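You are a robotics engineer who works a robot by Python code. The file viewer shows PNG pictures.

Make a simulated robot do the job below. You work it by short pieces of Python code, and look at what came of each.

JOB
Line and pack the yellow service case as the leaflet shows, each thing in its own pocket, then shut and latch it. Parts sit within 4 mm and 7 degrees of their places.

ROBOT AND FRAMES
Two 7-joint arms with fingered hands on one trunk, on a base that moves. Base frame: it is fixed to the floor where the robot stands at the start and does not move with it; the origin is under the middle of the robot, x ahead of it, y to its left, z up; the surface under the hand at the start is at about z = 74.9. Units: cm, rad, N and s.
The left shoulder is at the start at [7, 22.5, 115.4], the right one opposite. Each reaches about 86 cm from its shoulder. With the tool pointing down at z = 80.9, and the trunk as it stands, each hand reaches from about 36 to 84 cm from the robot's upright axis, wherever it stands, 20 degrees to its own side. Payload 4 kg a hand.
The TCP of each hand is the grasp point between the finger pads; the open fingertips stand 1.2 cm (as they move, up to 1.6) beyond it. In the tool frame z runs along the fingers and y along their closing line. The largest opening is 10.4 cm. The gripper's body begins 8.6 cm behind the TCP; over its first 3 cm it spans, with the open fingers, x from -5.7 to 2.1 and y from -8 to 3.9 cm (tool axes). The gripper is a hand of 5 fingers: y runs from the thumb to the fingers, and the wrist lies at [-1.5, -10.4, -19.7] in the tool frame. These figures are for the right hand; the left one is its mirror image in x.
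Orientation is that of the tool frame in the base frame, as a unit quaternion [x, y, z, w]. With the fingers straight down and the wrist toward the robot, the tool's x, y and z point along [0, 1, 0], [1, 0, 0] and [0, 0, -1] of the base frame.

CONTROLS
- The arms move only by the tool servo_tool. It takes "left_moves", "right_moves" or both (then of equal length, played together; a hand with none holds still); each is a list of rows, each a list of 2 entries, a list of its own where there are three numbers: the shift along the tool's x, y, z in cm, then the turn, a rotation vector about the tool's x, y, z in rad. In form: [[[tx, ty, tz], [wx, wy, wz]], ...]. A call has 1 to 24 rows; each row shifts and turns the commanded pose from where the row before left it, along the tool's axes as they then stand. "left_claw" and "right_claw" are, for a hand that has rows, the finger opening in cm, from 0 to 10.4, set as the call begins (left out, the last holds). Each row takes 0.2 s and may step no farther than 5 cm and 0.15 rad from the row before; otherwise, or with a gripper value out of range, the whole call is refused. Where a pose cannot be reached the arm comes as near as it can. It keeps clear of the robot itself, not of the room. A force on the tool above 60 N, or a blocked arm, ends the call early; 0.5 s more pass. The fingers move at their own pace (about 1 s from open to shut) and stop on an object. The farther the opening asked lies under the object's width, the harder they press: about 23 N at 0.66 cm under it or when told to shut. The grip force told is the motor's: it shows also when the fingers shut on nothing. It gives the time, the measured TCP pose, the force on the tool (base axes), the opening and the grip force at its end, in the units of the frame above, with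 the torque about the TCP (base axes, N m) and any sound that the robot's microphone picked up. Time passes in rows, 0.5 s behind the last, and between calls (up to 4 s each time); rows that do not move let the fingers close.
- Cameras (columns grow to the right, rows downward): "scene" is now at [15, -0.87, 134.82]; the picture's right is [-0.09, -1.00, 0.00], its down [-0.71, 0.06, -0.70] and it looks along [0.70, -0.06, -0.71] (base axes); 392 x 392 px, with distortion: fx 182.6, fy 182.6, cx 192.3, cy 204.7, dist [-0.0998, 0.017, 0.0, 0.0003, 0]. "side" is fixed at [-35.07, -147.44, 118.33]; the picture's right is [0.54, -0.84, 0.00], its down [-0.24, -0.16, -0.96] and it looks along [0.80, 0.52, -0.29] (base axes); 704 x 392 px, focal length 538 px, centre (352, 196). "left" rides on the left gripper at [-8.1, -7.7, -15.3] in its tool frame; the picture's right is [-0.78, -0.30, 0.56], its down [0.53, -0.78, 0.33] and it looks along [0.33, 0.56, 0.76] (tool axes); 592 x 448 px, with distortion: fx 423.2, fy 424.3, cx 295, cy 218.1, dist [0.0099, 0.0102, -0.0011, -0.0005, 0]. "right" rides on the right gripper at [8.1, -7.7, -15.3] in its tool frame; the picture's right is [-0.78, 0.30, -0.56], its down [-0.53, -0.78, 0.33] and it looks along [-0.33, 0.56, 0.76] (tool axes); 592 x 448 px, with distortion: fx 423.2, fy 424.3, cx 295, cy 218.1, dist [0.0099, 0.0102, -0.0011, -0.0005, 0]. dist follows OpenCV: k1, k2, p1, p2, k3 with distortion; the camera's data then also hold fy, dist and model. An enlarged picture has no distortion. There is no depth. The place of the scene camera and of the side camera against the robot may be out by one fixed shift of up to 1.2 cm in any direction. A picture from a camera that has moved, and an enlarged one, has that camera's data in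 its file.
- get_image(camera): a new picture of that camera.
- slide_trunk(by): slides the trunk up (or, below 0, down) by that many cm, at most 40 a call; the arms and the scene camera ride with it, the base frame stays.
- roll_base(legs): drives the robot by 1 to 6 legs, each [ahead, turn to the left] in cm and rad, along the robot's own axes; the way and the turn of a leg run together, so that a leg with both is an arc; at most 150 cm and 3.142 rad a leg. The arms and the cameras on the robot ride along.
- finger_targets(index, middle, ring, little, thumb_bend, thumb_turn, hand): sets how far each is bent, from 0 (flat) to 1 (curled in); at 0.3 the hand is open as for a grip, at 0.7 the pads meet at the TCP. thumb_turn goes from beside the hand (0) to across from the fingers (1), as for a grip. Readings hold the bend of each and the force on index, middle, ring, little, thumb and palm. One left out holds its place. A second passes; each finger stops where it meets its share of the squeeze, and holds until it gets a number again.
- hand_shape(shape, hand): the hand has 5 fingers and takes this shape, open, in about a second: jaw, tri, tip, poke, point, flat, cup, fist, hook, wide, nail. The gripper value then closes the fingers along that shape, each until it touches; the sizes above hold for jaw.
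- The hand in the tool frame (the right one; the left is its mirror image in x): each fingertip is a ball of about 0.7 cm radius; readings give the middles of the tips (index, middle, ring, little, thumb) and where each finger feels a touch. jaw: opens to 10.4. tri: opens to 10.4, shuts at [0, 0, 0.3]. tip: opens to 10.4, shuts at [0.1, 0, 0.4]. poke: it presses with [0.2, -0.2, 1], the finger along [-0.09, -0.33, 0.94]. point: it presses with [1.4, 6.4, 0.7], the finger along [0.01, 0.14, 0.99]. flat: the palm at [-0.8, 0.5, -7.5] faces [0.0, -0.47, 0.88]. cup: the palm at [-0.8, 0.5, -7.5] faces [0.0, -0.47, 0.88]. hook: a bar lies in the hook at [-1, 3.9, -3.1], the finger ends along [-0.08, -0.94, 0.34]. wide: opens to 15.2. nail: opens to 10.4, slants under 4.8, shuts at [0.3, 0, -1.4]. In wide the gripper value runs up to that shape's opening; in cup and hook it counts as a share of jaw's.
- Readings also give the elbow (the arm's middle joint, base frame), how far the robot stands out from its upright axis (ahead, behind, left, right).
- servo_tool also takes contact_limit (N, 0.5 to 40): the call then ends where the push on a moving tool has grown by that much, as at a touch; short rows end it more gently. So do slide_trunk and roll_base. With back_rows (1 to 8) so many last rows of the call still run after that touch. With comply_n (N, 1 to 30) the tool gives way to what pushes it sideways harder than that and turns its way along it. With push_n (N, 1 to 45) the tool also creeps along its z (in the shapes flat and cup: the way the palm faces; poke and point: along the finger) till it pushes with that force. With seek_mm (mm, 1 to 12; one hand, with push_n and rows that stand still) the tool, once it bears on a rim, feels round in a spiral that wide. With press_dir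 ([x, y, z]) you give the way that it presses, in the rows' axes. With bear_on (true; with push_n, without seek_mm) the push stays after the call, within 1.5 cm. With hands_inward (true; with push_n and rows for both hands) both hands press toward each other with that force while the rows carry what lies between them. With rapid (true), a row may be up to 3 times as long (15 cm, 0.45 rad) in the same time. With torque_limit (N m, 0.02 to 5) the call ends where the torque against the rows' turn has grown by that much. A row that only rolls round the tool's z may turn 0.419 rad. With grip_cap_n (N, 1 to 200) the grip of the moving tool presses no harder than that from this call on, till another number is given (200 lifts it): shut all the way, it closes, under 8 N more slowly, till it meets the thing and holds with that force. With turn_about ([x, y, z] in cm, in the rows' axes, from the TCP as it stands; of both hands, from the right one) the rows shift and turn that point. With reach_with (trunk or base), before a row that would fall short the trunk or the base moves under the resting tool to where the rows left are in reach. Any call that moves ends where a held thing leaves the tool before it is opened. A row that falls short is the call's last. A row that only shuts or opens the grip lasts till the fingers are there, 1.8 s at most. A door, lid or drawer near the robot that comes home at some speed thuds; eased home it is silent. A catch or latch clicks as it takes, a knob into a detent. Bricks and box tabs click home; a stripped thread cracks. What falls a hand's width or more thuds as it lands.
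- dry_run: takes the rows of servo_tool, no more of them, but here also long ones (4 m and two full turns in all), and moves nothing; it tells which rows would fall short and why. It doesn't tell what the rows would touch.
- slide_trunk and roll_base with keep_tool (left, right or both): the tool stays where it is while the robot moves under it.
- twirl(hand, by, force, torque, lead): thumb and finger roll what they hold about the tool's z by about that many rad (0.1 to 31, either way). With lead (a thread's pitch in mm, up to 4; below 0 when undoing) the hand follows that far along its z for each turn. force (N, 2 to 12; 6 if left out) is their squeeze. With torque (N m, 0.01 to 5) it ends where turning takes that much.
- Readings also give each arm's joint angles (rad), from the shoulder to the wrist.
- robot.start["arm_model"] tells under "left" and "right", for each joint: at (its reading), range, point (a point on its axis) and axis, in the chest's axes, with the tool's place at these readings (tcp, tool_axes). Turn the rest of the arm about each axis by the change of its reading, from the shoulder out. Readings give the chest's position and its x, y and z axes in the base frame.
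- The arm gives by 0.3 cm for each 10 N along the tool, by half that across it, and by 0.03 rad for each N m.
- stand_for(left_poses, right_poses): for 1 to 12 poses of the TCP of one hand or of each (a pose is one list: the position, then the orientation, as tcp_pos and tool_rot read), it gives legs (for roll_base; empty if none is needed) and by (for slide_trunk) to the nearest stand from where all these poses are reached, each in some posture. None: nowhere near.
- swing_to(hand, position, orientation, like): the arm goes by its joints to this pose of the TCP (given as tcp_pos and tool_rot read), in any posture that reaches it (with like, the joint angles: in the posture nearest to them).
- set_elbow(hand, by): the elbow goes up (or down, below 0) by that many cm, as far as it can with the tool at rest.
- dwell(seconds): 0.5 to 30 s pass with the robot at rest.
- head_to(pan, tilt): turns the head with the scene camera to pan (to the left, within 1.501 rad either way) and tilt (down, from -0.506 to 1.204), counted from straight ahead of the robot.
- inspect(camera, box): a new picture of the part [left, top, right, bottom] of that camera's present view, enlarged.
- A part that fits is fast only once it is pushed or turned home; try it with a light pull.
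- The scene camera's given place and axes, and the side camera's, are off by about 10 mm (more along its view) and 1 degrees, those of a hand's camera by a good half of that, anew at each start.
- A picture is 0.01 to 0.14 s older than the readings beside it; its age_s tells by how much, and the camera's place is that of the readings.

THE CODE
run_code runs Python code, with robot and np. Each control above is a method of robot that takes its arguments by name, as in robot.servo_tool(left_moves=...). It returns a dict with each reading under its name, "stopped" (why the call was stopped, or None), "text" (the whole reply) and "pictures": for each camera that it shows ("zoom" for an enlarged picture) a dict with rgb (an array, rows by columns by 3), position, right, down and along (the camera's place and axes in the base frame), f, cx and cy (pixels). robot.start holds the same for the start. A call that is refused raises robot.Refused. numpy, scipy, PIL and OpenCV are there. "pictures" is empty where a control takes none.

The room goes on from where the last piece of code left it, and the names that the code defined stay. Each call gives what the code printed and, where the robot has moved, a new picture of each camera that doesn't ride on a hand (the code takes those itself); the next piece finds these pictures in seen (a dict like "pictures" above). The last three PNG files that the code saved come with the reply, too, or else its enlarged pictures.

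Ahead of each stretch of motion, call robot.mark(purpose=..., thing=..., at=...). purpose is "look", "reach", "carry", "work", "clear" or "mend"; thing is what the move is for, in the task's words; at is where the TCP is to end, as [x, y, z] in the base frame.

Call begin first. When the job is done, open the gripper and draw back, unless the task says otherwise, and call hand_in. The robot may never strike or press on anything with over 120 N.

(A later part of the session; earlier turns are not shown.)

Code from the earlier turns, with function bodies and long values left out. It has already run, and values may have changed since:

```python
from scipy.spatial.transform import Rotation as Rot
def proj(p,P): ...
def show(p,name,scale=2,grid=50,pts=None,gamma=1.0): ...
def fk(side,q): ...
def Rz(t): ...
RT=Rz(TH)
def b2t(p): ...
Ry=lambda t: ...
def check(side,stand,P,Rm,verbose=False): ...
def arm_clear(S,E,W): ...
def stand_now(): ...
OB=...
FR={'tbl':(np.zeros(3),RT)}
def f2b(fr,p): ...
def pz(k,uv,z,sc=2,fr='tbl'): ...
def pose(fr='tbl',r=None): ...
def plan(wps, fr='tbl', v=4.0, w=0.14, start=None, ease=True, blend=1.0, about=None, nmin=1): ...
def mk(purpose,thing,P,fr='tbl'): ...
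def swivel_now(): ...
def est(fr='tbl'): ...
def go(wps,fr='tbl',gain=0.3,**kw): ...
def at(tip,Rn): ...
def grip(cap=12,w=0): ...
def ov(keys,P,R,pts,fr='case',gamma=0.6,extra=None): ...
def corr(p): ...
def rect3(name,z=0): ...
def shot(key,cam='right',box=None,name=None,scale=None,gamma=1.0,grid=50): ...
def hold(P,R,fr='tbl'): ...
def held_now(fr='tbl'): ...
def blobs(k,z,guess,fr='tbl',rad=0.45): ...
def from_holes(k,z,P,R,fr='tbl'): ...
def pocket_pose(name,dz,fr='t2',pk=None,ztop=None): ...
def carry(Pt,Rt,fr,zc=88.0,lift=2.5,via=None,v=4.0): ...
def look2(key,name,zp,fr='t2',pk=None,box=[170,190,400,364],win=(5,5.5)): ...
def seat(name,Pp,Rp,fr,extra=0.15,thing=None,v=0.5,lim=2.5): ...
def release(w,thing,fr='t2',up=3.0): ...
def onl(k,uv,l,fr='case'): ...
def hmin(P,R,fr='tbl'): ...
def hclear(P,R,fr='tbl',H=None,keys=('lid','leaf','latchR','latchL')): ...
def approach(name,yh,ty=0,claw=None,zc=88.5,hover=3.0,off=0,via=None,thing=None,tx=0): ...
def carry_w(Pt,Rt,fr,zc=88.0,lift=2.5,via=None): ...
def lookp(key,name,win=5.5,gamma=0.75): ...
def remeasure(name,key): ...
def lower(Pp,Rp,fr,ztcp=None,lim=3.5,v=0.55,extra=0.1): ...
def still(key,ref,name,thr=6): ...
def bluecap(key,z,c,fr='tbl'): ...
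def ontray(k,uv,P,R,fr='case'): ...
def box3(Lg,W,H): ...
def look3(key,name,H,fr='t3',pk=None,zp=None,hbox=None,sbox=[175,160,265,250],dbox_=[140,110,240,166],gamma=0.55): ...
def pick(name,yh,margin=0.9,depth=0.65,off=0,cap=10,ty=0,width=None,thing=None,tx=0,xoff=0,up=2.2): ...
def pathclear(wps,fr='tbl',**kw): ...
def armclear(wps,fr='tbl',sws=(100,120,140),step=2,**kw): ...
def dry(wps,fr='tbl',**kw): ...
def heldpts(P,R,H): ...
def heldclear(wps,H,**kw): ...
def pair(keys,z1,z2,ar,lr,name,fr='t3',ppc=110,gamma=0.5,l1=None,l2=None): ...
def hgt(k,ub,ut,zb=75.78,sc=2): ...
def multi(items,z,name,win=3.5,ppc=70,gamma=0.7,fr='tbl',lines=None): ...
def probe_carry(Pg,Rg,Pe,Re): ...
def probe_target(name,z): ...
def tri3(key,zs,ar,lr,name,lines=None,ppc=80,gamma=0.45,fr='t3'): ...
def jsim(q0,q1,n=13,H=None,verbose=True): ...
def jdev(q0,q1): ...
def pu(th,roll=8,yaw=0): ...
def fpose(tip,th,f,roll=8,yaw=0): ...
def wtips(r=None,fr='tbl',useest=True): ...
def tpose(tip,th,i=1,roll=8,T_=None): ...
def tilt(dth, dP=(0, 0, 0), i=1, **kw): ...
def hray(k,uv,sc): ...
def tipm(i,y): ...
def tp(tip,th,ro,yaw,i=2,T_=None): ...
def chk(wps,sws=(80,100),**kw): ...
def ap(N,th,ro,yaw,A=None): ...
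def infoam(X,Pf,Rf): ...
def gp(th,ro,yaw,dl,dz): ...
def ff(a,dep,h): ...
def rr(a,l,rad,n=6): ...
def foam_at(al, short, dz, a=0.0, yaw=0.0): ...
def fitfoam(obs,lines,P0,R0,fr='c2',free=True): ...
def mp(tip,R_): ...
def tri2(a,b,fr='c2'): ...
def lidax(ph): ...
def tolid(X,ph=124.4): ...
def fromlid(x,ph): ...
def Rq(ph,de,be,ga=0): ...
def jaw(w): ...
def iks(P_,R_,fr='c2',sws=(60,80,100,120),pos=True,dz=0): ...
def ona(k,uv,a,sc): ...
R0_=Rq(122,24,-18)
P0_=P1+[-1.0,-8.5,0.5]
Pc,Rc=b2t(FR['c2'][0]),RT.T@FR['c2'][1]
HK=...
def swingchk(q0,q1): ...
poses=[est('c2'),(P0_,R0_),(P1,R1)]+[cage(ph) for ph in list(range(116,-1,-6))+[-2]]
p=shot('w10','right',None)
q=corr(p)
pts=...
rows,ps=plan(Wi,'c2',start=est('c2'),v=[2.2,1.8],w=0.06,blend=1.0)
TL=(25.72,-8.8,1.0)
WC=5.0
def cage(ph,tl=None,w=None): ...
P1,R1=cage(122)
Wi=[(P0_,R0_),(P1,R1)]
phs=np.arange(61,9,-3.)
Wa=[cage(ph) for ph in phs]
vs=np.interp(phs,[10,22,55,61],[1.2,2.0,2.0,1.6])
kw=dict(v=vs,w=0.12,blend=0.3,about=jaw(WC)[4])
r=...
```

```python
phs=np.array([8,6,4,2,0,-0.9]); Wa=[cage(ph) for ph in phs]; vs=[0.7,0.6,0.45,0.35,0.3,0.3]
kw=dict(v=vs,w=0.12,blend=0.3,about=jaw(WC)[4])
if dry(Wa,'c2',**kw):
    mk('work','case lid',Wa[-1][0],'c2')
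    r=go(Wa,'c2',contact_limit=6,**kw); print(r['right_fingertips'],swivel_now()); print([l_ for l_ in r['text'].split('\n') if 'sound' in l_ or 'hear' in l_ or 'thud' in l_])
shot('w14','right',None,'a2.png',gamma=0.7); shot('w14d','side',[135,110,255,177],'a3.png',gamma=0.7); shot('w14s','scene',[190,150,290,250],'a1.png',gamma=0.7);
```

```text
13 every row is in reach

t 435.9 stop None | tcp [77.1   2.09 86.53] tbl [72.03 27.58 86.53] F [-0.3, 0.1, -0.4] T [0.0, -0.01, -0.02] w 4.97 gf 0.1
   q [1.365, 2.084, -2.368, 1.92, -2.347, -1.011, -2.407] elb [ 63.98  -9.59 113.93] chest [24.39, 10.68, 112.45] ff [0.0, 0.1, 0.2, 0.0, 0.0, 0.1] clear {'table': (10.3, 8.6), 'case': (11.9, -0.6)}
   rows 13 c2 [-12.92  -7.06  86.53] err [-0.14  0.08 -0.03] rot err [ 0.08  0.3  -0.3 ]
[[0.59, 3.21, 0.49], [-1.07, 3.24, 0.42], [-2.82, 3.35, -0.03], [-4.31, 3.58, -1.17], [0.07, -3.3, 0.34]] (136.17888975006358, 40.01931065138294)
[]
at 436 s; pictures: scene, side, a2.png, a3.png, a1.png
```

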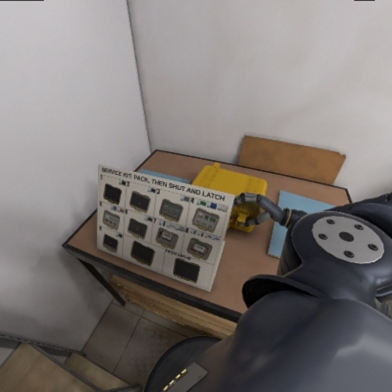

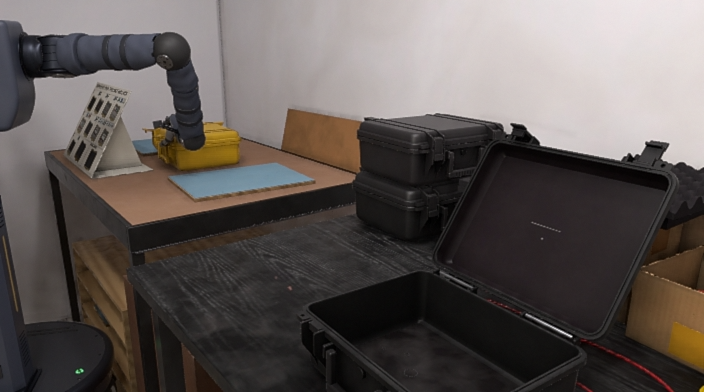

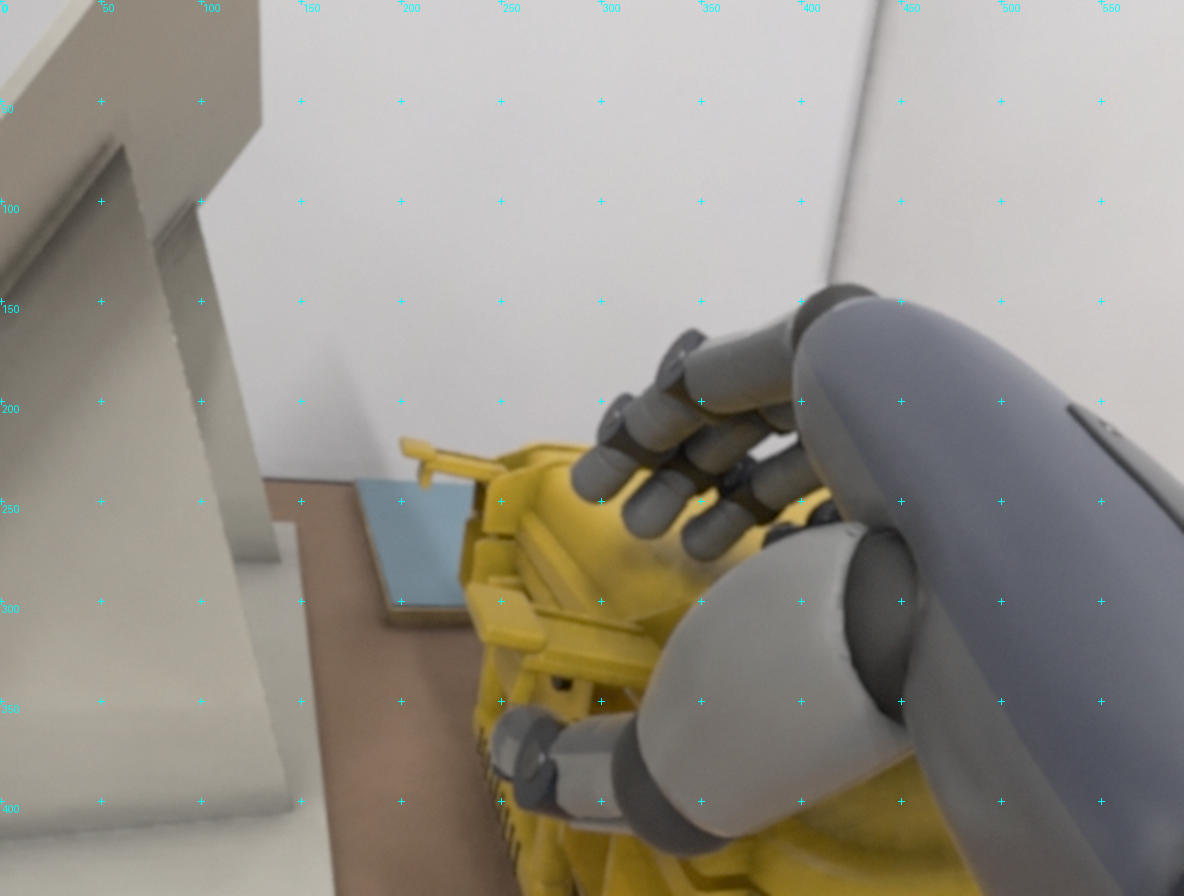

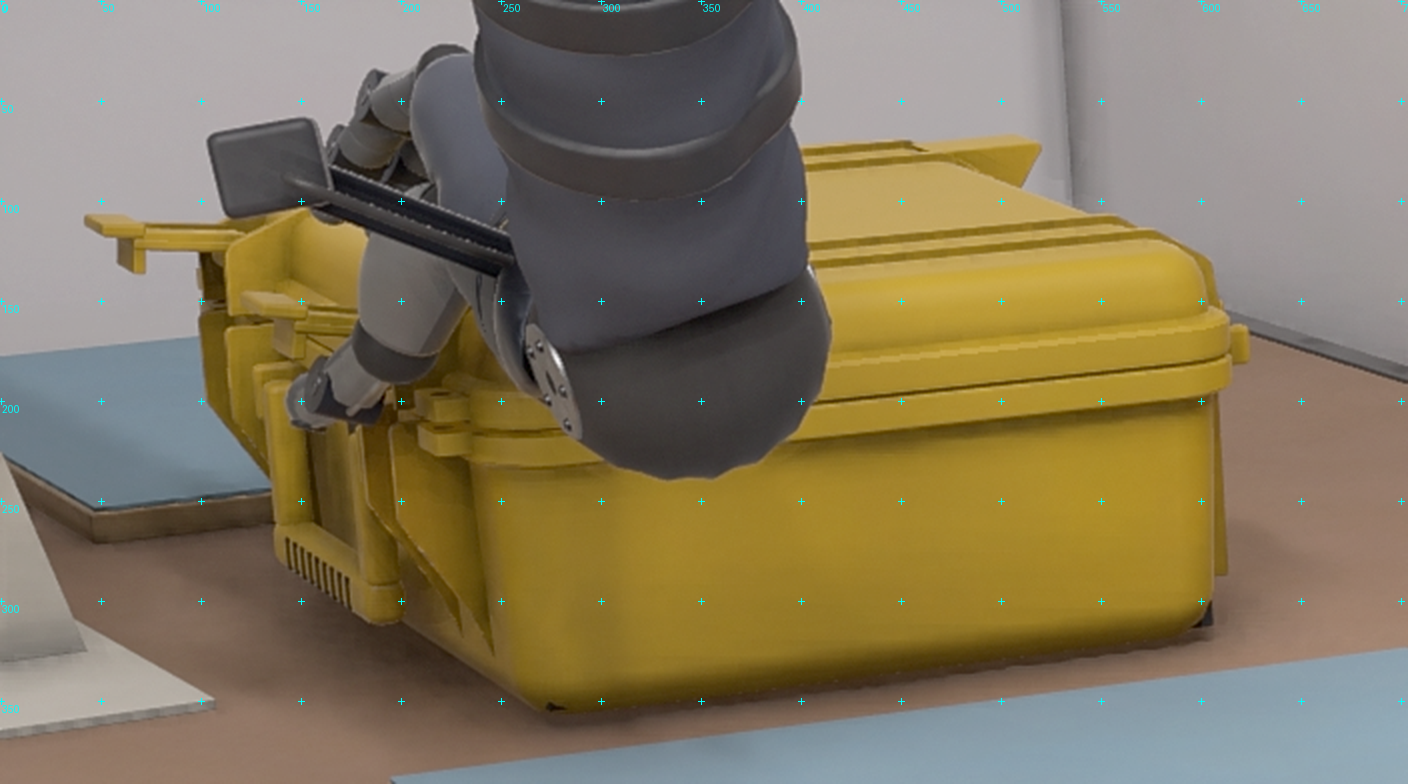

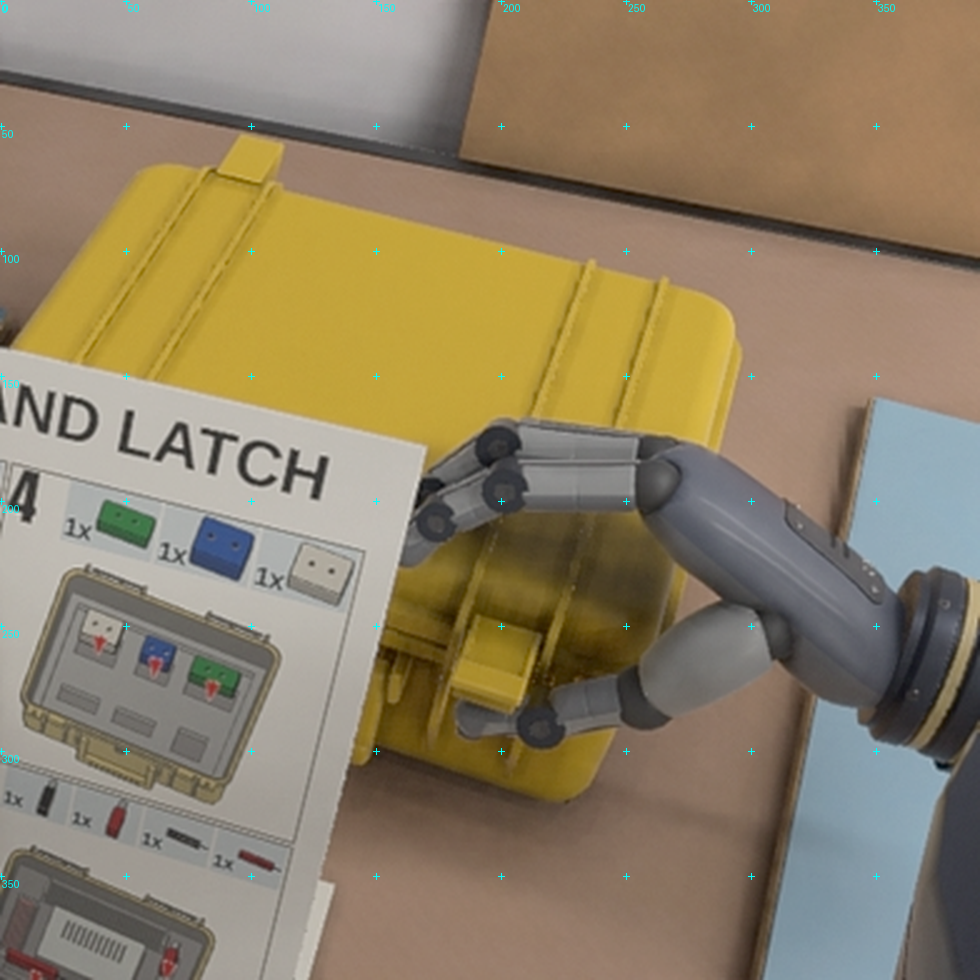

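```python
print('fin foot',pz('w14',(293,810),75.1),pz('w14',(278,560),75.1),pz('w14d',(83,655),75.1),'foot corner',pz('w14d',(214,700),75.1),pz('w14',(295,523),75.1))
print('fin top',tri2(('w14',(122,145)),('w13',(22,420)),'tbl'),'leaf corner',tri2(('w14s',(427,445)),('w12d',(45,230)),'tbl'))
print('lid pts',[np.round(onl('w14d',uv,l_,'c2'),2).tolist() for uv,l_ in [((83,218),9.85),((108,238),7.65),((140,274),7.65),((241,298),-7.75),((268,322),-9.95),((433,398),-12.55),((433,421),-12.55),((438,433),-12.55),((438,456),-12.55)]])
OB.pop('lid');OB.pop('latchR');OB.pop('latchL')
OB['case']=(Pc+[0,0,80.6],Rc,np.array([11.3,14.3,5.7]))
OB['latchR']=(Pc+Rc@[-13.5,-8.85,85.6],Rc,np.array([2.3,1.2,0.8])); OB['latchL']=(Pc+Rc@[-13.5,8.75,85.6],Rc,np.array([2.3,1.2,0.8]))
OB['lid']=OB['case']
WL=8.0; RL=pu(55,4,-90+20)
def lp(tip,R_=None): R_=RL if R_ is None else R_; return np.array(tip,float)-R_@jaw(WL)[0],R_
print(np.round((jaw(WL)-jaw(WL)[0])@RL.T,2))
for tip in [(-15.2,-8.85,90),(-15.4,-8.85,84),(-13.4,-8.85,81.7),(-15.2,8.75,88),(-15.4,8.75,84),(-13.4,8.75,81.7)]:
    P_,R_=lp(tip); print(tip,np.round(b2t(f2b('c2',P_+R_@[-1.5,-10.4,-19.7])),1),{k:float(v.min()) for k,v in hclear(P_,R_,'c2',H=HK,keys=('leaf',)).items()},end=''); iks(P_,R_,sws=(90,110,130))
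```

```text
fin foot [66.98 37.99 75.1 ] [66.44 63.63 75.1 ] [66.66 36.76 75.1 ] foot corner [67.92 28.85 75.1 ] [67.55 71.73 75.1 ]
fin top (array([60.81, 38.37, 95.44]), 0.01990476235771312) leaf corner (array([ 63.98,  29.13, 101.05]), 0.017173560690236143)
lid pts [[-15.79, 9.85, 86.52], [-15.62, 7.65, 86.21], [-14.82, 7.65, 85.06], [-15.67, -7.75, 86.67], [-15.54, -9.95, 86.32], [-11.99, -12.55, 84.26], [-12.05, -12.55, 83.62], [-11.95, -12.55, 83.28], [-12.0, -12.55, 82.64]]
[[ 0.    0.    0.  ]
 [-0.53  1.62 -0.14]
 [-1.27  3.08  0.07]
 [-2.58  4.39  1.32]
 [ 7.08  3.26  5.47]]
(-15.2, -8.85, 90) [ 69.6  29.6 115. ] {'leaf': -0.4}   d 30.3
       90 11.2 [1.36, 1.76, -1.29, 2.28, -1.47, 1.66, 1.44]
       110 11.3 [0.47, 1.96, -0.6, 2.28, -1.34, 1.34, 1.38]
       130 11.3 [0.16, 2.23, -0.49, 2.28, -1.17, 1.03, 1.27]
(-15.4, -8.85, 84) [ 69.4  29.6 109. ] {'leaf': 0.8}   d 30.2
       90 5.9 [1.85, 1.77, -1.95, 2.29, -1.65, 1.59, 1.44]
       110 5.9 [0.47, 1.85, -0.76, 2.29, -1.53, 1.27, 1.45]
       130 5.9 [0.01, 2.11, -0.5, 2.29, -1.38, 0.94, 1.41]
(-13.4, -8.85, 81.7) [ 71.4  29.5 106.7] {'leaf': 2.7}   d 32.3
       90 5.5 [2.0, 1.78, -2.15, 2.21, -1.71, 1.56, 1.37]
       110 5.5 [0.52, 1.81, -0.87, 2.21, -1.58, 1.24, 1.4]
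       130 5.5 [-0.03, 2.05, -0.52, 2.21, -1.43, 0.92, 1.37]
(-15.2, 8.75, 88) [ 70.7  47.1 113. ] {'leaf': 0.6}   d 42.1
       90 10.0 [1.59, 1.19, -1.58, 1.83, -1.53, 1.64, 1.56]
       110 10.0 [2.19, 1.08, -2.35, 1.83, -1.32, 1.35, 1.52]
       110 10.0 [-0.95, 2.06, 0.79, 1.83, -1.32, 1.35, 1.52]
       130 10.0 [-0.7, 2.29, 0.35, 1.83, -1.08, 1.09, 1.41]
(-15.4, 8.75, 84) [ 70.5  47.2 109. ] {'leaf': 1.9}   d 42.1
       90 6.5 [1.43, 1.18, -1.5, 1.83, -1.61, 1.58, 1.56]
       110 6.5 [2.05, 1.09, -2.29, 1.83, -1.4, 1.3, 1.54]
       110 6.5 [-1.09, 2.05, 0.85, 1.83, -1.4, 1.3, 1.54]
       130 6.5 [-0.81, 2.27, 0.39, 1.83, -1.16, 1.02, 1.45]
(-13.4, 8.75, 81.7) [ 72.5  47.  106.7] {'leaf': 3.7}   d 43.6
       90 6.4 [1.33, 1.19, -1.45, 1.77, -1.65, 1.55, 1.49]
       110 6.4 [1.96, 1.11, -2.26, 1.77, -1.43, 1.27, 1.48]
       130 6.4 [-0.89, 2.24, 0.4, 1.77, -1.19, 1.01, 1.41]
at 436 s; pictures: none, as the robot has not moved
```

```python
WL=10.4; RL=pu(58,2,-90+15)
HK=np.array([[0.6,5.9,0.3,1],[-4.3,5.7,-1.9,1],[-2.7,6,0,1],[0,-5.9,0.2,1],[0,-6,-4.5,1.2],[-0.5,-5,-8,2.3],[0.7,6.3,-4.4,1],[-4.3,6,-5.5,1],[0.9,3,-8.6,1.4],[-1.7,3,-8.6,1.4],[-4.4,2.5,-9,1.4],[0,-1,-11.5,2.2],[-3.5,-1,-11.5,2.2],[8.1,-7.7,-15.3,3],[4,-7.5,-15.5,1.5],[-1.5,-6,-15,4.2],[-1.5,-10.4,-19.7,5]])
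OB['fin']=(np.array([63.3,37.7,85.2]),Ry(np.radians(-16.5)),np.array([0.5,0.5,10.6]))
def jsim(q0,q1,n=17,H=None,verbose=True):
    a,l,hd,hz=stand_now(); Rc_=Rz(np.radians(hd)); C=np.array([a,l,hz]); out=[]
    for t in np.linspace(0,1,n):
        q=np.array(q0)*(1-t)+np.array(q1)*t; P,R,pts,_=fk('right',q); P=C+Rc_@P; R=Rc_@R
        hc={k:round(float(v.min()),1) for k,v in hclear(P,R,H=HK,keys=('leaf','fin','latchR','case','table')).items()}
        ac=arm_clear(*(C+Rc_@pts[i] for i in (1,3,5))); out.append((P,R,hc,min(ac.values())))
    return out
def sol(P_,R_,fam,sw):
    d,res=check('right',stand_now(),b2t(f2b('c2',P_)),RT.T@FR['c2'][1]@R_)
    c=[q for s,c,q,mg in res if s==sw and (q[5]>0)==fam and q[1]>1.5]; return c[0] if c else None
Pa,Ra=est('c2')
for dS in [(2,-11,5),(5,-13,8)]:
  q0=sol(Pa+dS,Ra,False,130)
  for tip in [(-13,-15,91),(-10,-18,92)]:
    for sw in (100,120):
        q1=sol(*lp(tip),True,sw)
        if q0 is None or q1 is None: print(dS,tip,sw,'none'); continue
        o=jsim(q0,q1); print(dS,tip,sw,np.round(q0,1),np.round(q1,1),jdev(q0,q1),{k:min(x[2][k] for x in o) for k in o[0][2]},round(min(x[3] for x in o),1))
for tip in [(-14.6,-8.85,88),(-15,-8.85,84.4),(-13.4,-8.85,82),(-14.6,0,88),(-14.6,8.75,88),(-15,8.75,84.4),(-13.4,8.75,82)]:
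    P_,R_=lp(tip); print(tip,{k:float(v.min()) for k,v in hclear(P_,R_,'c2',H=HK,keys=('leaf','fin','case')).items()},end=''); iks(P_,R_,sws=(90,110))
```

```text
(2, -11, 5) (-13, -15, 91) 100 [ 1.4  2.4 -2.2  1.8 -2.7 -1.2 -2. ] [ 1.1  2.  -1.1  2.2 -1.3  1.5  1.2] (17.0, 91.6, 91.9, 0.9, 41) {'leaf': 4.5, 'fin': 13.7, 'latchR': 2.5, 'case': 0.9, 'table': 11.2} 15.3
(2, -11, 5) (-13, -15, 91) 120 [ 1.4  2.4 -2.2  1.8 -2.7 -1.2 -2. ] [ 0.6  2.2 -0.9  2.2 -1.1  1.2  1.1] (17.3, 91.6, 92.5, 2.4, 41) {'leaf': 4.5, 'fin': 13.7, 'latchR': 3.2, 'case': 2.4, 'table': 11.2} 15.3
(2, -11, 5) (-10, -18, 92) 100 [ 1.4  2.4 -2.2  1.8 -2.7 -1.2 -2. ] [ 1.1  2.1 -1.1  2.1 -1.3  1.6  1. ] (16.1, 91.6, 94.1, 1.4, 39) {'leaf': 8.8, 'fin': 17.9, 'latchR': 5.6, 'case': 1.4, 'table': 11.2} 15.3
(2, -11, 5) (-10, -18, 92) 120 [ 1.4  2.4 -2.2  1.8 -2.7 -1.2 -2. ] [ 0.7  2.3 -1.   2.1 -1.1  1.3  0.9] (15.9, 91.6, 94.3, 3.1, 39) {'leaf': 8.8, 'fin': 17.9, 'latchR': 6.5, 'case': 3.1, 'table': 11.2} 15.3
(5, -13, 8) (-13, -15, 91) 100 [ 1.3  2.4 -2.1  1.7 -2.7 -1.3 -1.9] [ 1.1  2.  -1.1  2.2 -1.3  1.5  1.2] (19.1, 93.5, 94.0, 1.4, 44) {'leaf': 4.5, 'fin': 13.7, 'latchR': 2.7, 'case': 1.4, 'table': 12.7} 15.8
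(5, -13, 8) (-13, -15, 91) 120 [ 1.3  2.4 -2.1  1.7 -2.7 -1.3 -1.9] [ 0.6  2.2 -0.9  2.2 -1.1  1.2  1.1] (19.7, 94.3, 94.3, 2.7, 44) {'leaf': 4.5, 'fin': 13.7, 'latchR': 3.4, 'case': 2.7, 'table': 14.0} 15.8
(5, -13, 8) (-10, -18, 92) 100 [ 1.3  2.4 -2.1  1.7 -2.7 -1.3 -1.9] [ 1.1  2.1 -1.1  2.1 -1.3  1.6  1. ] (18.0, 94.3, 96.0, 2.2, 42) {'leaf': 8.8, 'fin': 17.9, 'latchR': 5.7, 'case': 2.2, 'table': 13.5} 18.3
(5, -13, 8) (-10, -18, 92) 120 [ 1.3  2.4 -2.1  1.7 -2.7 -1.3 -1.9] [ 0.7  2.3 -1.   2.1 -1.1  1.3  0.9] (18.2, 94.6, 96.1, 3.7, 42) {'leaf': 8.8, 'fin': 17.9, 'latchR': 6.5, 'case': 3.7, 'table': 14.2} 18.3
(-14.6, -8.85, 88) {'leaf': 2.4, 'fin': 7.2, 'case': 2.8}   d 33.1
       90 11.6 [1.48, 1.77, -1.45, 2.18, -1.46, 1.63, 1.4]
       110 11.7 [0.5, 1.93, -0.68, 2.18, -1.31, 1.32, 1.34]
(-15, -8.85, 84.4) {'leaf': 2.9, 'fin': 6.5, 'case': 2.7}   d 32.8
       90 8.6 [1.76, 1.77, -1.82, 2.2, -1.56, 1.58, 1.41]
       110 8.6 [0.52, 1.87, -0.78, 2.2, -1.41, 1.27, 1.38]
(-13.4, -8.85, 82) {'leaf': 4.2, 'fin': 7.0, 'case': 1.1}   d 34.4
       90 8.2 [1.93, 1.78, -2.04, 2.13, -1.62, 1.56, 1.35]
       110 8.2 [0.55, 1.82, -0.87, 2.13, -1.46, 1.24, 1.34]
(-14.6, 0, 88) {'leaf': 2.9, 'fin': 4.1, 'case': 2.8}   d 38.0
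       90 11.6 [1.76, 1.48, -1.74, 2.0, -1.46, 1.62, 1.5]
       110 12.0 [-0.35, 1.89, 0.19, 2.0, -1.28, 1.33, 1.44]
(-14.6, 8.75, 88) {'leaf': 3.4, 'fin': 7.0, 'case': 2.8}   d 44.2
       90 11.3 [1.62, 1.21, -1.6, 1.75, -1.46, 1.62, 1.52]
       110 12.3 [2.22, 1.1, -2.38, 1.75, -1.24, 1.35, 1.46]
       110 12.3 [-0.93, 2.04, 0.76, 1.75, -1.24, 1.35, 1.46]
(-15, 8.75, 84.4) {'leaf': 3.9, 'fin': 5.9, 'case': 2.7}   d 43.9
       90 9.4 [1.47, 1.21, -1.52, 1.76, -1.53, 1.57, 1.53]
       110 9.4 [2.09, 1.11, -2.32, 1.76, -1.31, 1.3, 1.48]
       110 9.4 [-1.05, 2.03, 0.82, 1.76, -1.31, 1.3, 1.48]
(-13.4, 8.75, 82) {'leaf': 5.3, 'fin': 6.5, 'case': 1.1}   d 45.2
       90 9.1 [1.37, 1.21, -1.46, 1.7, -1.57, 1.54, 1.47]
       110 9.1 [1.99, 1.13, -2.28, 1.7, -1.34, 1.27, 1.44]
at 436 s; pictures: none, as the robot has not moved
```

```python
print(pose('c2'))
```

```text
(array([-12.92,  -7.06,  86.53]), array([[-0.89,  0.38, -0.27],
       [ 0.  ,  0.58,  0.81],
       [ 0.46,  0.72, -0.52]]))
at 436 s; pictures: none, as the robot has not moved
```

```python
shot('s_a','side',[135,110,255,177],name='s_a.png')
shot('c_a','scene',[170,130,310,270],name='c_a.png')
shot('h_a','right',None,name='h_a.png')
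```

```text
at 436 s; pictures: s_a.png, c_a.png, h_a.png
```

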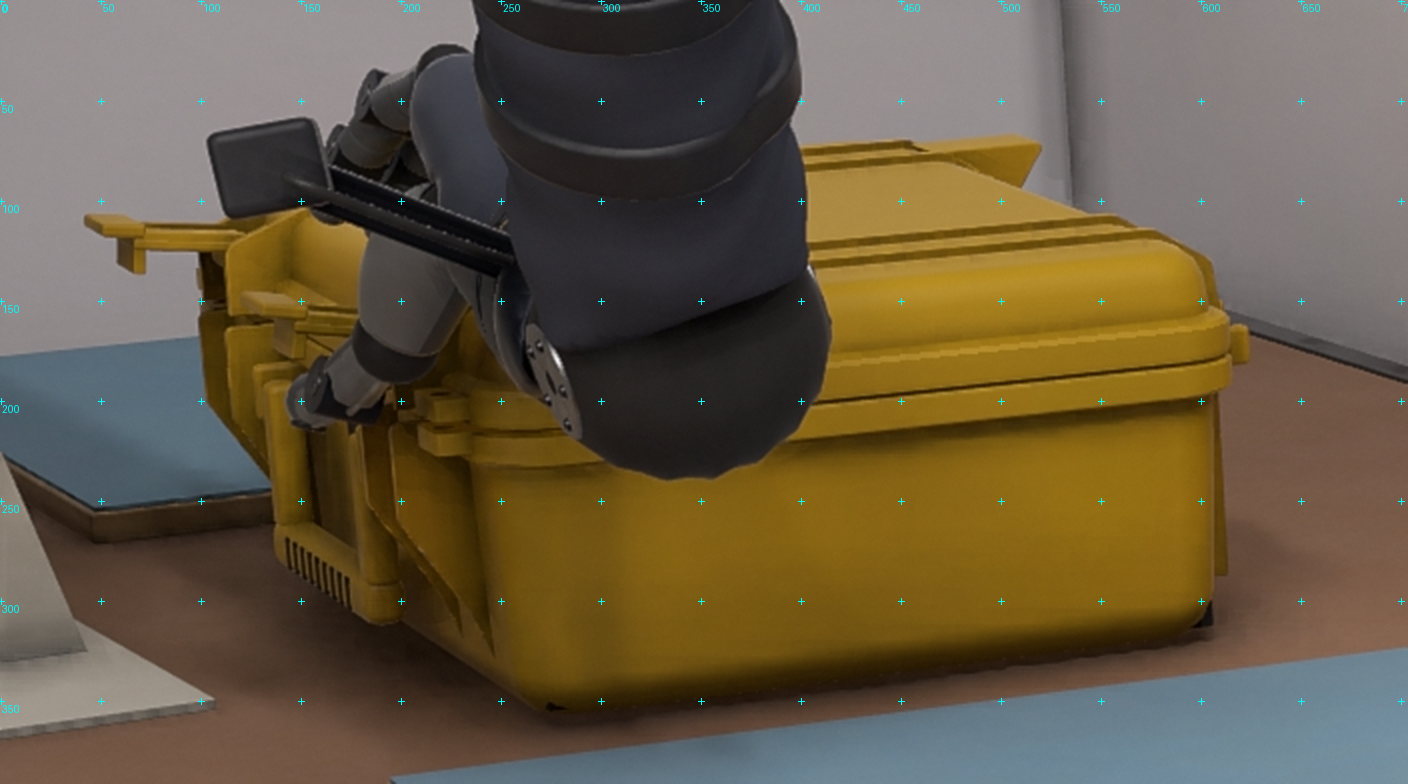

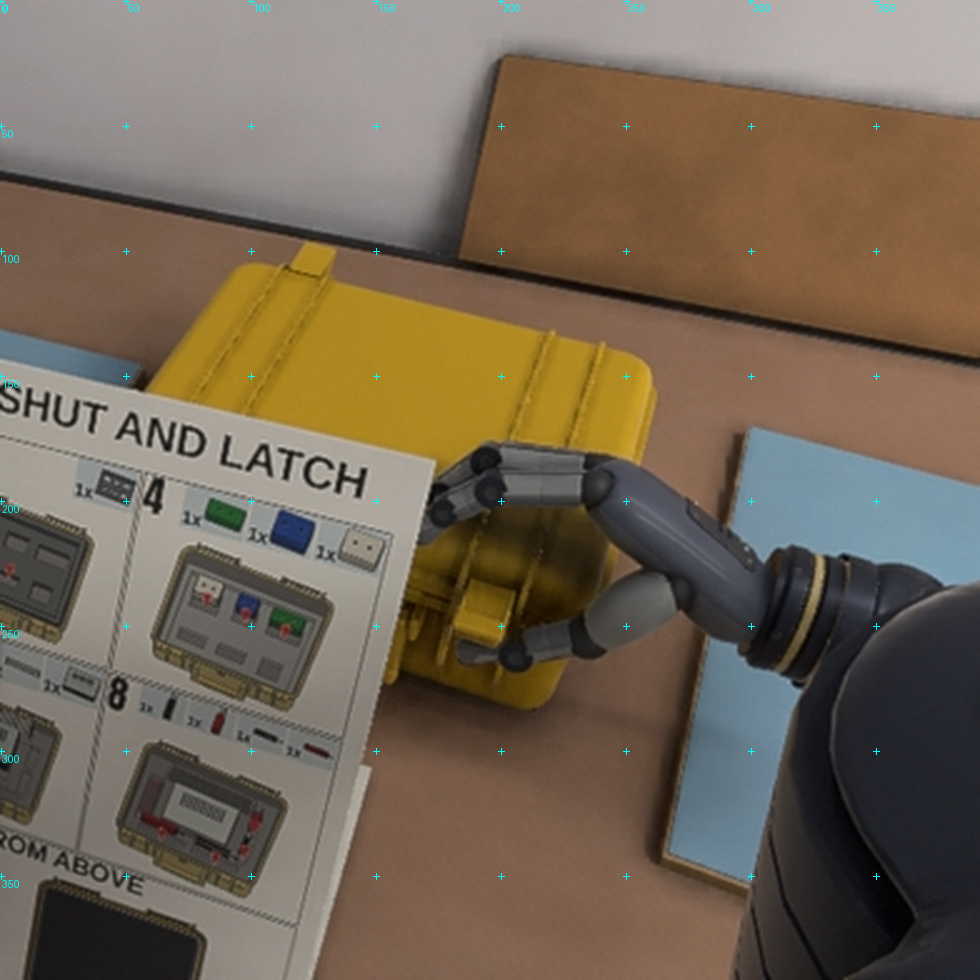

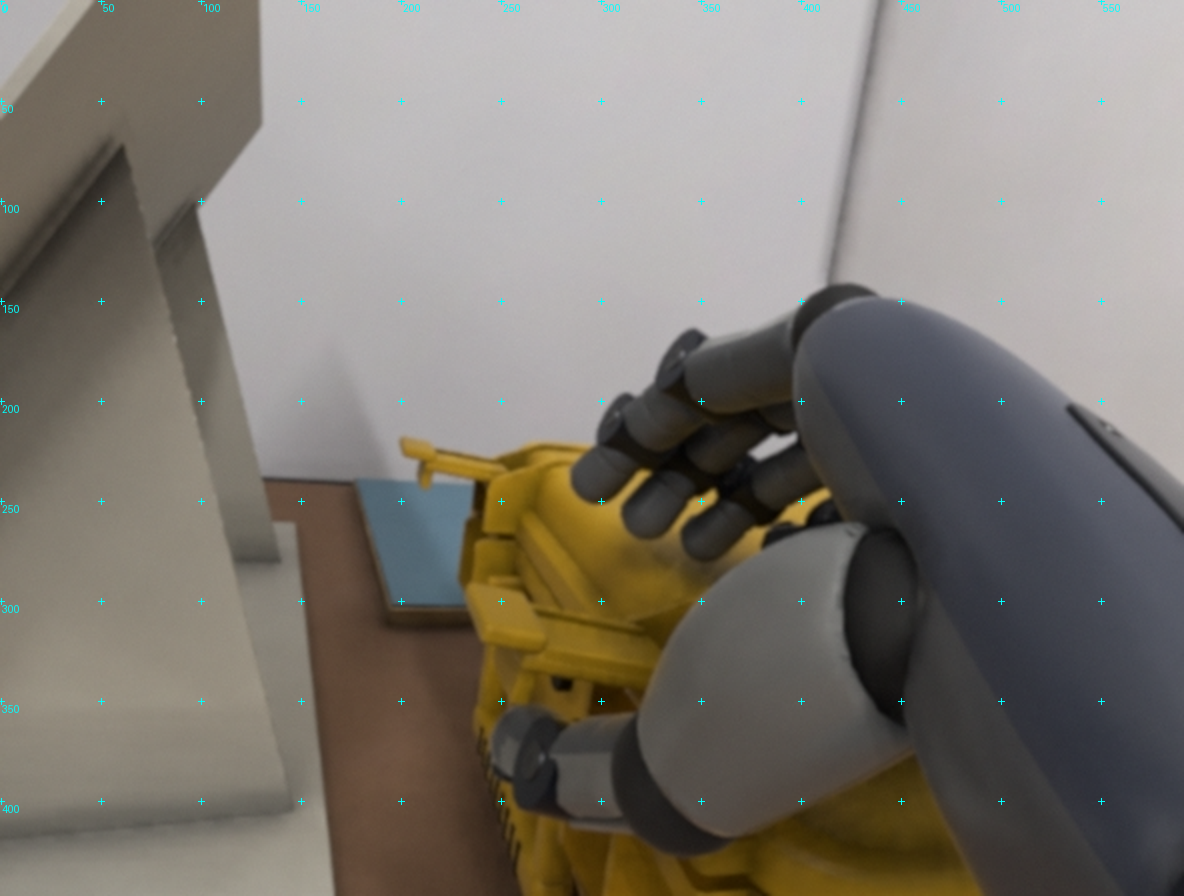

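```python
print(HK.shape); print(np.round(HK,1))
for k,v in OB.items(): print(k,[np.round(x,2).tolist() for x in v])
print(np.round(RL,2), WL, stand_now())
am=robot.start['arm_model']['right']; print(am if not isinstance(am,dict) else {k:(v if k not in('joints',) else [j['range'] for j in v]) for k,v in am.items()})
```

```text
(17, 4)
[[  0.6   5.9   0.3   1. ]
 [ -4.3   5.7  -1.9   1. ]
 [ -2.7   6.    0.    1. ]
 [  0.   -5.9   0.2   1. ]
 [  0.   -6.   -4.5   1.2]
 [ -0.5  -5.   -8.    2.3]
 [  0.7   6.3  -4.4   1. ]
 [ -4.3   6.   -5.5   1. ]
 [  0.9   3.   -8.6   1.4]
 [ -1.7   3.   -8.6   1.4]
 [ -4.4   2.5  -9.    1.4]
 [  0.   -1.  -11.5   2.2]
 [ -3.5  -1.  -11.5   2.2]
 [  8.1  -7.7 -15.3   3. ]
 [  4.   -7.5 -15.5   1.5]
 [ -1.5  -6.  -15.    4.2]
 [ -1.5 -10.4 -19.7   5. ]]
leaf [[56.4, 50.1, 88.1], [[0.87, 0.0, 0.5], [0.0, 1.0, 0.0], [-0.5, 0.0, 0.87]], [0.5, 21.3, 15.3]]
shelf [[-37.5, 69.5, 100.0], [[1.0, 0.0, 0.0], [0.0, 1.0, 0.0], [0.0, 0.0, 1.0]], [50, 20, 100]]
wall [[50, 98, 100], [[1.0, 0.0, 0.0], [0.0, 1.0, 0.0], [0.0, 0.0, 1.0]], [200, 10, 100]]
table [[82.3, 30.0, 71.0], [[1.0, 0.0, 0.0], [0.0, 1.0, 0.0], [0.0, 0.0, 1.0]], [37.0, 54.5, 4.0]]
case [[85.35, 33.84, 80.6], [[1.0, 0.06, 0.0], [-0.06, 1.0, 0.0], [0.0, 0.0, 1.0]], [11.3, 14.3, 5.7]]
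latchR [[71.34, 25.83, 85.6], [[1.0, 0.06, 0.0], [-0.06, 1.0, 0.0], [0.0, 0.0, 1.0]], [2.3, 1.2, 0.8]]
latchL [[72.41, 43.39, 85.6], [[1.0, 0.06, 0.0], [-0.06, 1.0, 0.0], [0.0, 0.0, 1.0]], [2.3, 1.2, 0.8]]
lid [[85.35, 33.84, 80.6], [[1.0, 0.06, 0.0], [-0.06, 1.0, 0.0], [0.0, 0.0, 1.0]], [11.3, 14.3, 5.7]]
fin [[63.3, 37.7, 85.2], [[0.96, -0.0, -0.28], [0.0, 1.0, -0.0], [0.28, 0.0, 0.96]], [0.5, 0.5, 10.6]]
[[ 0.24 -0.82  0.52]
 [-0.97 -0.22  0.1 ]
 [ 0.03 -0.53 -0.85]] 10.4 (19.45771973882404, 18.1750279935239, 66.4059309642561, 112.45)
{'at': [0.86917, 1.09589, -0.59446, 2.315, -2.13454, 1.65056, -2.22529], 'range': [[-1.15192, 2.96706], [-0.40143, 2.56563], [-2.56563, 2.56563], [0.03491, 2.51327], [-2.86234, 2.86234], [-2.00713, 2.00713], [-3.00197, 3.00197]], 'point': [[6.98, -15.49, 0.01], [6.98, -22.49, 0.01], [10.44, -31.3, -2.91], [20.34, -51.33, -9.1], [26.42, -44.45, -4.86], [35.63, -27.78, 4.18], [38.94, -27.78, -0.21]], 'axis': [[0.0, -1.0, 0.0001], [-0.6453, 0.0, -0.7639], [0.3493, -0.8894, -0.295], [-0.2014, -0.3787, 0.9033], [0.4366, 0.7908, 0.4289], [-0.6335, 0.6087, -0.4776], [0.6019, -0.0001, -0.7985]], 'slides': [False, False, False, False, False, False, False], 'tcp': [46.07, -26.28, -15.54], 'tool_axes': [[0.0001, 1.0, -0.0001], [1.0, -0.0001, 0.0001], [0.0001, -0.0001, -1.0]]}
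at 436 s; pictures: none, as the robot has not moved
```

```python
import time
rng=np.random.default_rng(1)
Pn,Rn=pose('c2')
def tipclear(tipi,tip,R_,w=10.4):
    P_=np.array(tip,float)-R_@jaw(w)[tipi]
    h=hclear(P_,R_,'c2',H=HK,keys=('leaf','fin','case','table'))
    skip={0:[0],4:[3]}[tipi]
    c=h['case'].copy(); c[skip]=9
    return P_,min(h['leaf'].min(),h['fin'].min()),min(c.min(),h['table'].min())
t0=time.time(); res={}
for tipi in (4,0):
  for l_ in (-8.85,8.75):
    good=[]
    for Rr in Rot.random(12000,random_state=3).as_matrix():
        if Rr[2,2]>-0.2: continue
        ok=True; m1=m2=9
        for tip in ((-13.2,l_,82.0),(-15.0,l_,84.4),(-14.6,l_,87.5)):
            P_,a,b=tipclear(tipi,tip,Rr); m1=min(m1,a); m2=min(m2,b)
            if a<1.5 or b<-0.2: ok=False;break
        if ok: good.append((Rr,m1,m2))
    res[tipi,l_]=good; print(tipi,l_,len(good),round(time.time()-t0))
```

```text
4 -8.85 242 1
4 8.75 31 2
0 -8.85 339 3
0 8.75 257 4
at 436 s; pictures: none, as the robot has not moved
```

```python
t0=time.time(); st=stand_now(); out={}
for (tipi,l_),good in res.items():
    if l_<0: continue
    lst=[]
    for Rr,m1,m2 in good:
        P_=np.array((-13.2,l_,82.0))-Rr@jaw(10.4)[tipi]
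        d,rs=check('right',st,b2t(f2b('c2',P_)),RT.T@FR['c2'][1]@Rr)
        for s,c,q,mg in rs:
            if c>1.0 and q[1]>0.5: lst.append((q[5]>0,s,c,np.round(q,2).tolist(),round(float(mg),2),m1,m2,np.round(Rr[:,2],2).tolist(),np.round(Rr[:,1],2).tolist(),Rr))
    out[tipi]=lst
    print(tipi,len(lst),sum(1 for x in lst if not x[0]),round(time.time()-t0))
    nn=[x for x in lst if not x[0]]
    nn.sort(key=lambda x:-min(x[4]*10,x[2],x[5]))
    for x in nn[:12]: print('  N',x[1:9])
```

```text
4 147 58 1
  N (90, 7.2, [0.92, 1.32, -1.12, 1.8, 1.71, -1.71, -2.83], 0.17, 2.3, -0.0, [-0.15, 0.31, -0.94], [-0.29, -0.92, -0.26])
  N (80, 5.1, [0.42, 1.25, -0.54, 1.91, 1.5, -1.77, -2.76], 0.24, 1.6, 0.4, [-0.04, 0.39, -0.92], [-0.28, -0.89, -0.36])
  N (90, 5.4, [0.78, 1.35, -1.0, 1.91, 1.59, -1.62, -2.75], 0.25, 1.6, 0.4, [-0.04, 0.39, -0.92], [-0.28, -0.89, -0.36])
  N (100, 5.4, [1.46, 1.38, -1.77, 1.91, 1.69, -1.48, -2.76], 0.24, 1.6, 0.4, [-0.04, 0.39, -0.92], [-0.28, -0.89, -0.36])
  N (110, 5.4, [2.0, 1.31, -2.4, 1.91, 1.79, -1.33, -2.79], 0.16, 1.6, 0.4, [-0.04, 0.39, -0.92], [-0.28, -0.89, -0.36])
  N (120, 5.4, [-0.9, 1.95, 0.41, 1.91, 1.9, -1.19, -2.83], 0.17, 1.6, 0.4, [-0.04, 0.39, -0.92], [-0.28, -0.89, -0.36])
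  N (80, 5.7, [0.24, 1.26, -0.37, 1.91, 1.53, -1.69, -2.84], 0.16, 2.2, 0.2, [-0.1, 0.47, -0.88], [-0.29, -0.86, -0.42])
  N (90, 6.3, [0.54, 1.38, -0.77, 1.91, 1.62, -1.54, -2.84], 0.16, 2.2, 0.2, [-0.1, 0.47, -0.88], [-0.29, -0.86, -0.42])
  N (60, 4.1, [0.71, 0.87, -0.57, 1.39, 1.66, -1.79, -0.91], 0.22, 1.6, 0.2, [-0.1, -0.4, -0.91], [-0.86, 0.5, -0.12])
  N (70, 4.8, [0.82, 0.96, -0.8, 1.39, 1.79, -1.68, -0.93], 0.33, 1.6, 0.2, [-0.1, -0.4, -0.91], [-0.86, 0.5, -0.12])
  N (80, 5.6, [0.98, 1.02, -1.07, 1.39, 1.92, -1.57, -0.97], 0.44, 1.6, 0.2, [-0.1, -0.4, -0.91], [-0.86, 0.5, -0.12])
  N (90, 6.5, [1.18, 1.06, -1.38, 1.39, 2.06, -1.46, -1.01], 0.54, 1.6, 0.2, [-0.1, -0.4, -0.91], [-0.86, 0.5, -0.12])
0 3082 1335 15
  N (100, 11.2, [1.71, 1.23, -1.9, 1.66, 1.72, -1.4, -1.11], 0.61, 5.1, -0.2, [0.45, -0.27, -0.85], [-0.8, 0.3, -0.52])
  N (100, 10.3, [1.65, 1.14, -1.85, 1.54, 1.78, -1.49, -1.41], 0.51, 5.5, 0.4, [0.46, -0.2, -0.87], [-0.88, 0.05, -0.47])
  N (90, 10.1, [1.34, 1.24, -1.43, 1.66, 1.61, -1.53, -1.1], 0.48, 5.1, -0.2, [0.45, -0.27, -0.85], [-0.8, 0.3, -0.52])
  N (70, 8.4, [0.26, 1.2, -0.16, 1.83, 1.45, -1.5, -1.7], 0.51, 4.7, 0.3, [0.44, 0.3, -0.85], [-0.89, 0.06, -0.44])
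  N (80, 9.3, [0.39, 1.33, -0.39, 1.83, 1.55, -1.36, -1.69], 0.65, 4.7, 0.3, [0.44, 0.3, -0.85], [-0.89, 0.06, -0.44])
  N (90, 10.3, [0.85, 1.44, -0.96, 1.83, 1.66, -1.21, -1.7], 0.79, 4.7, 0.3, [0.44, 0.3, -0.85], [-0.89, 0.06, -0.44])
  N (120, 11.3, [-0.58, 1.94, 0.16, 1.83, 2.04, -0.8, -1.84], 0.57, 4.7, 0.3, [0.44, 0.3, -0.85], [-0.89, 0.06, -0.44])
  N (130, 11.3, [-0.55, 2.07, 0.02, 1.83, 2.22, -0.68, -1.95], 0.5, 4.7, 0.3, [0.44, 0.3, -0.85], [-0.89, 0.06, -0.44])
  N (100, 10.1, [1.66, 1.12, -1.85, 1.58, 1.7, -1.53, -1.17], 0.48, 4.6, 0.1, [0.51, -0.32, -0.8], [-0.8, 0.15, -0.57])
  N (100, 10.5, [1.62, 1.17, -1.83, 1.48, 1.95, -1.47, -2.33], 0.54, 4.6, 0.1, [0.18, 0.3, -0.94], [-0.79, -0.53, -0.31])
  N (70, 7.8, [0.1, 1.21, -0.01, 1.91, 1.4, -1.44, -1.6], 0.57, 4.6, 0.5, [0.49, 0.29, -0.82], [-0.87, 0.17, -0.46])
  N (80, 8.6, [0.14, 1.34, -0.16, 1.91, 1.49, -1.29, -1.58], 0.72, 4.6, 0.5, [0.49, 0.29, -0.82], [-0.87, 0.17, -0.46])
at 436 s; pictures: none, as the robot has not moved
```

```python
qn=np.array([1.365,2.08,-2.37,1.92,-2.35,-1.01,-2.41])
for tipi in (4,0):
    nn=[x for x in out[tipi] if x[4]>0.1]
    nn.sort(key=lambda x:np.abs(np.array(x[3])-qn).max())
    print(tipi)
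    for x in nn[:12]: print('  ',x[:9])
```

```text
4
   (True, 160, 7.2, [-0.76, 2.42, -0.21, 1.91, -0.38, 0.65, -0.42], 0.14, 1.8, -0.0, [-0.14, 0.52, -0.84], [-0.34, -0.83, -0.45])
   (True, 160, 6.4, [-0.76, 2.45, -0.18, 1.91, -0.5, 0.67, -0.29], 0.11, 2.2, 0.2, [-0.1, 0.47, -0.88], [-0.29, -0.86, -0.42])
   (True, 150, 7.3, [-0.73, 2.28, -0.12, 1.91, -0.64, 0.72, -0.22], 0.28, 1.8, -0.0, [-0.14, 0.52, -0.84], [-0.34, -0.83, -0.45])
   (True, 150, 6.5, [-0.74, 2.32, -0.09, 1.91, -0.73, 0.75, -0.1], 0.25, 2.2, 0.2, [-0.1, 0.47, -0.88], [-0.29, -0.86, -0.42])
   (True, 140, 7.4, [-0.71, 2.15, -0.03, 1.91, -0.84, 0.82, -0.06], 0.42, 1.8, -0.0, [-0.14, 0.52, -0.84], [-0.34, -0.83, -0.45])
   (True, 150, 7.6, [-0.81, 2.36, 0.0, 1.8, -0.68, 0.98, -0.1], 0.21, 2.3, -0.0, [-0.15, 0.31, -0.94], [-0.29, -0.92, -0.26])
   (True, 150, 8.0, [-0.83, 2.37, 0.02, 1.77, -0.69, 1.04, -0.17], 0.2, 2.9, -0.2, [-0.19, 0.28, -0.94], [-0.21, -0.95, -0.24])
   (True, 150, 5.4, [-0.77, 2.36, -0.03, 1.91, -0.81, 0.81, 0.04], 0.21, 1.6, 0.4, [-0.04, 0.39, -0.92], [-0.28, -0.89, -0.36])
   (True, 140, 6.5, [-0.73, 2.18, 0.01, 1.91, -0.92, 0.86, 0.04], 0.39, 2.2, 0.2, [-0.1, 0.47, -0.88], [-0.29, -0.86, -0.42])
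   (True, 130, 7.4, [-0.72, 2.01, 0.08, 1.91, -1.01, 0.93, 0.05], 0.44, 1.8, -0.0, [-0.14, 0.52, -0.84], [-0.34, -0.83, -0.45])
   (True, 140, 7.6, [-0.83, 2.23, 0.13, 1.8, -0.84, 1.08, 0.02], 0.32, 2.3, -0.0, [-0.15, 0.31, -0.94], [-0.29, -0.92, -0.26])
   (True, 150, 7.9, [-0.95, 2.43, 0.14, 1.64, -0.74, 1.3, -0.18], 0.13, 3.1, -0.2, [-0.2, 0.05, -0.98], [-0.09, -1.0, -0.03])
0
   (True, 130, 10.2, [-0.18, 1.96, -0.45, 1.96, -0.46, 0.43, -0.55], 0.61, 2.5, -0.2, [-0.01, 0.93, -0.36], [-0.48, -0.32, -0.82])
   (True, 130, 10.7, [-0.22, 1.96, -0.4, 1.94, -0.48, 0.48, -0.63], 0.6, 2.7, -0.1, [-0.09, 0.93, -0.37], [-0.41, -0.37, -0.84])
   (True, 120, 8.9, [0.53, 1.82, -1.12, 2.04, -0.52, 0.28, -0.42], 0.75, 2.2, 0.3, [0.21, 0.95, -0.23], [-0.64, -0.04, -0.77])
   (True, 130, 10.2, [-0.24, 1.98, -0.36, 1.96, -0.6, 0.47, -0.5], 0.58, 2.6, 0.2, [-0.08, 0.91, -0.4], [-0.37, -0.4, -0.84])
   (True, 120, 10.7, [-0.04, 1.83, -0.46, 1.94, -0.78, 0.57, -0.39], 0.73, 2.7, -0.1, [-0.09, 0.93, -0.37], [-0.41, -0.37, -0.84])
   (True, 140, 9.2, [-0.37, 2.15, -0.31, 1.99, -0.45, 0.38, -0.69], 0.42, 2.5, 0.3, [-0.12, 0.89, -0.44], [-0.23, -0.45, -0.86])
   (True, 130, 9.2, [-0.29, 2.01, -0.29, 1.99, -0.81, 0.47, -0.39], 0.56, 2.5, 0.3, [-0.12, 0.89, -0.44], [-0.23, -0.45, -0.86])
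   (True, 140, 10.5, [-0.41, 2.14, -0.28, 1.93, -0.39, 0.48, -0.78], 0.42, 3.0, -0.0, [-0.19, 0.87, -0.45], [-0.23, -0.49, -0.84])
   (True, 110, 12.8, [-0.06, 1.69, -0.32, 1.8, -0.82, 0.84, -0.32], 0.87, 3.6, 0.0, [-0.16, 0.9, -0.41], [-0.5, -0.43, -0.75])
   (True, 130, 12.8, [-0.37, 1.92, -0.28, 1.76, -0.25, 0.7, -0.5], 0.65, 4.1, -0.0, [-0.02, 0.89, -0.45], [-0.72, -0.33, -0.61])
   (True, 150, 8.3, [-0.49, 2.33, -0.26, 2.0, -0.36, 0.35, -0.68], 0.23, 2.4, 0.4, [-0.1, 0.84, -0.53], [-0.15, -0.54, -0.83])
   (True, 120, 12.8, [-0.24, 1.79, -0.28, 1.76, -0.5, 0.75, -0.3], 0.77, 4.1, -0.0, [-0.02, 0.89, -0.45], [-0.72, -0.33, -0.61])
at 436 s; pictures: none, as the robot has not moved
```

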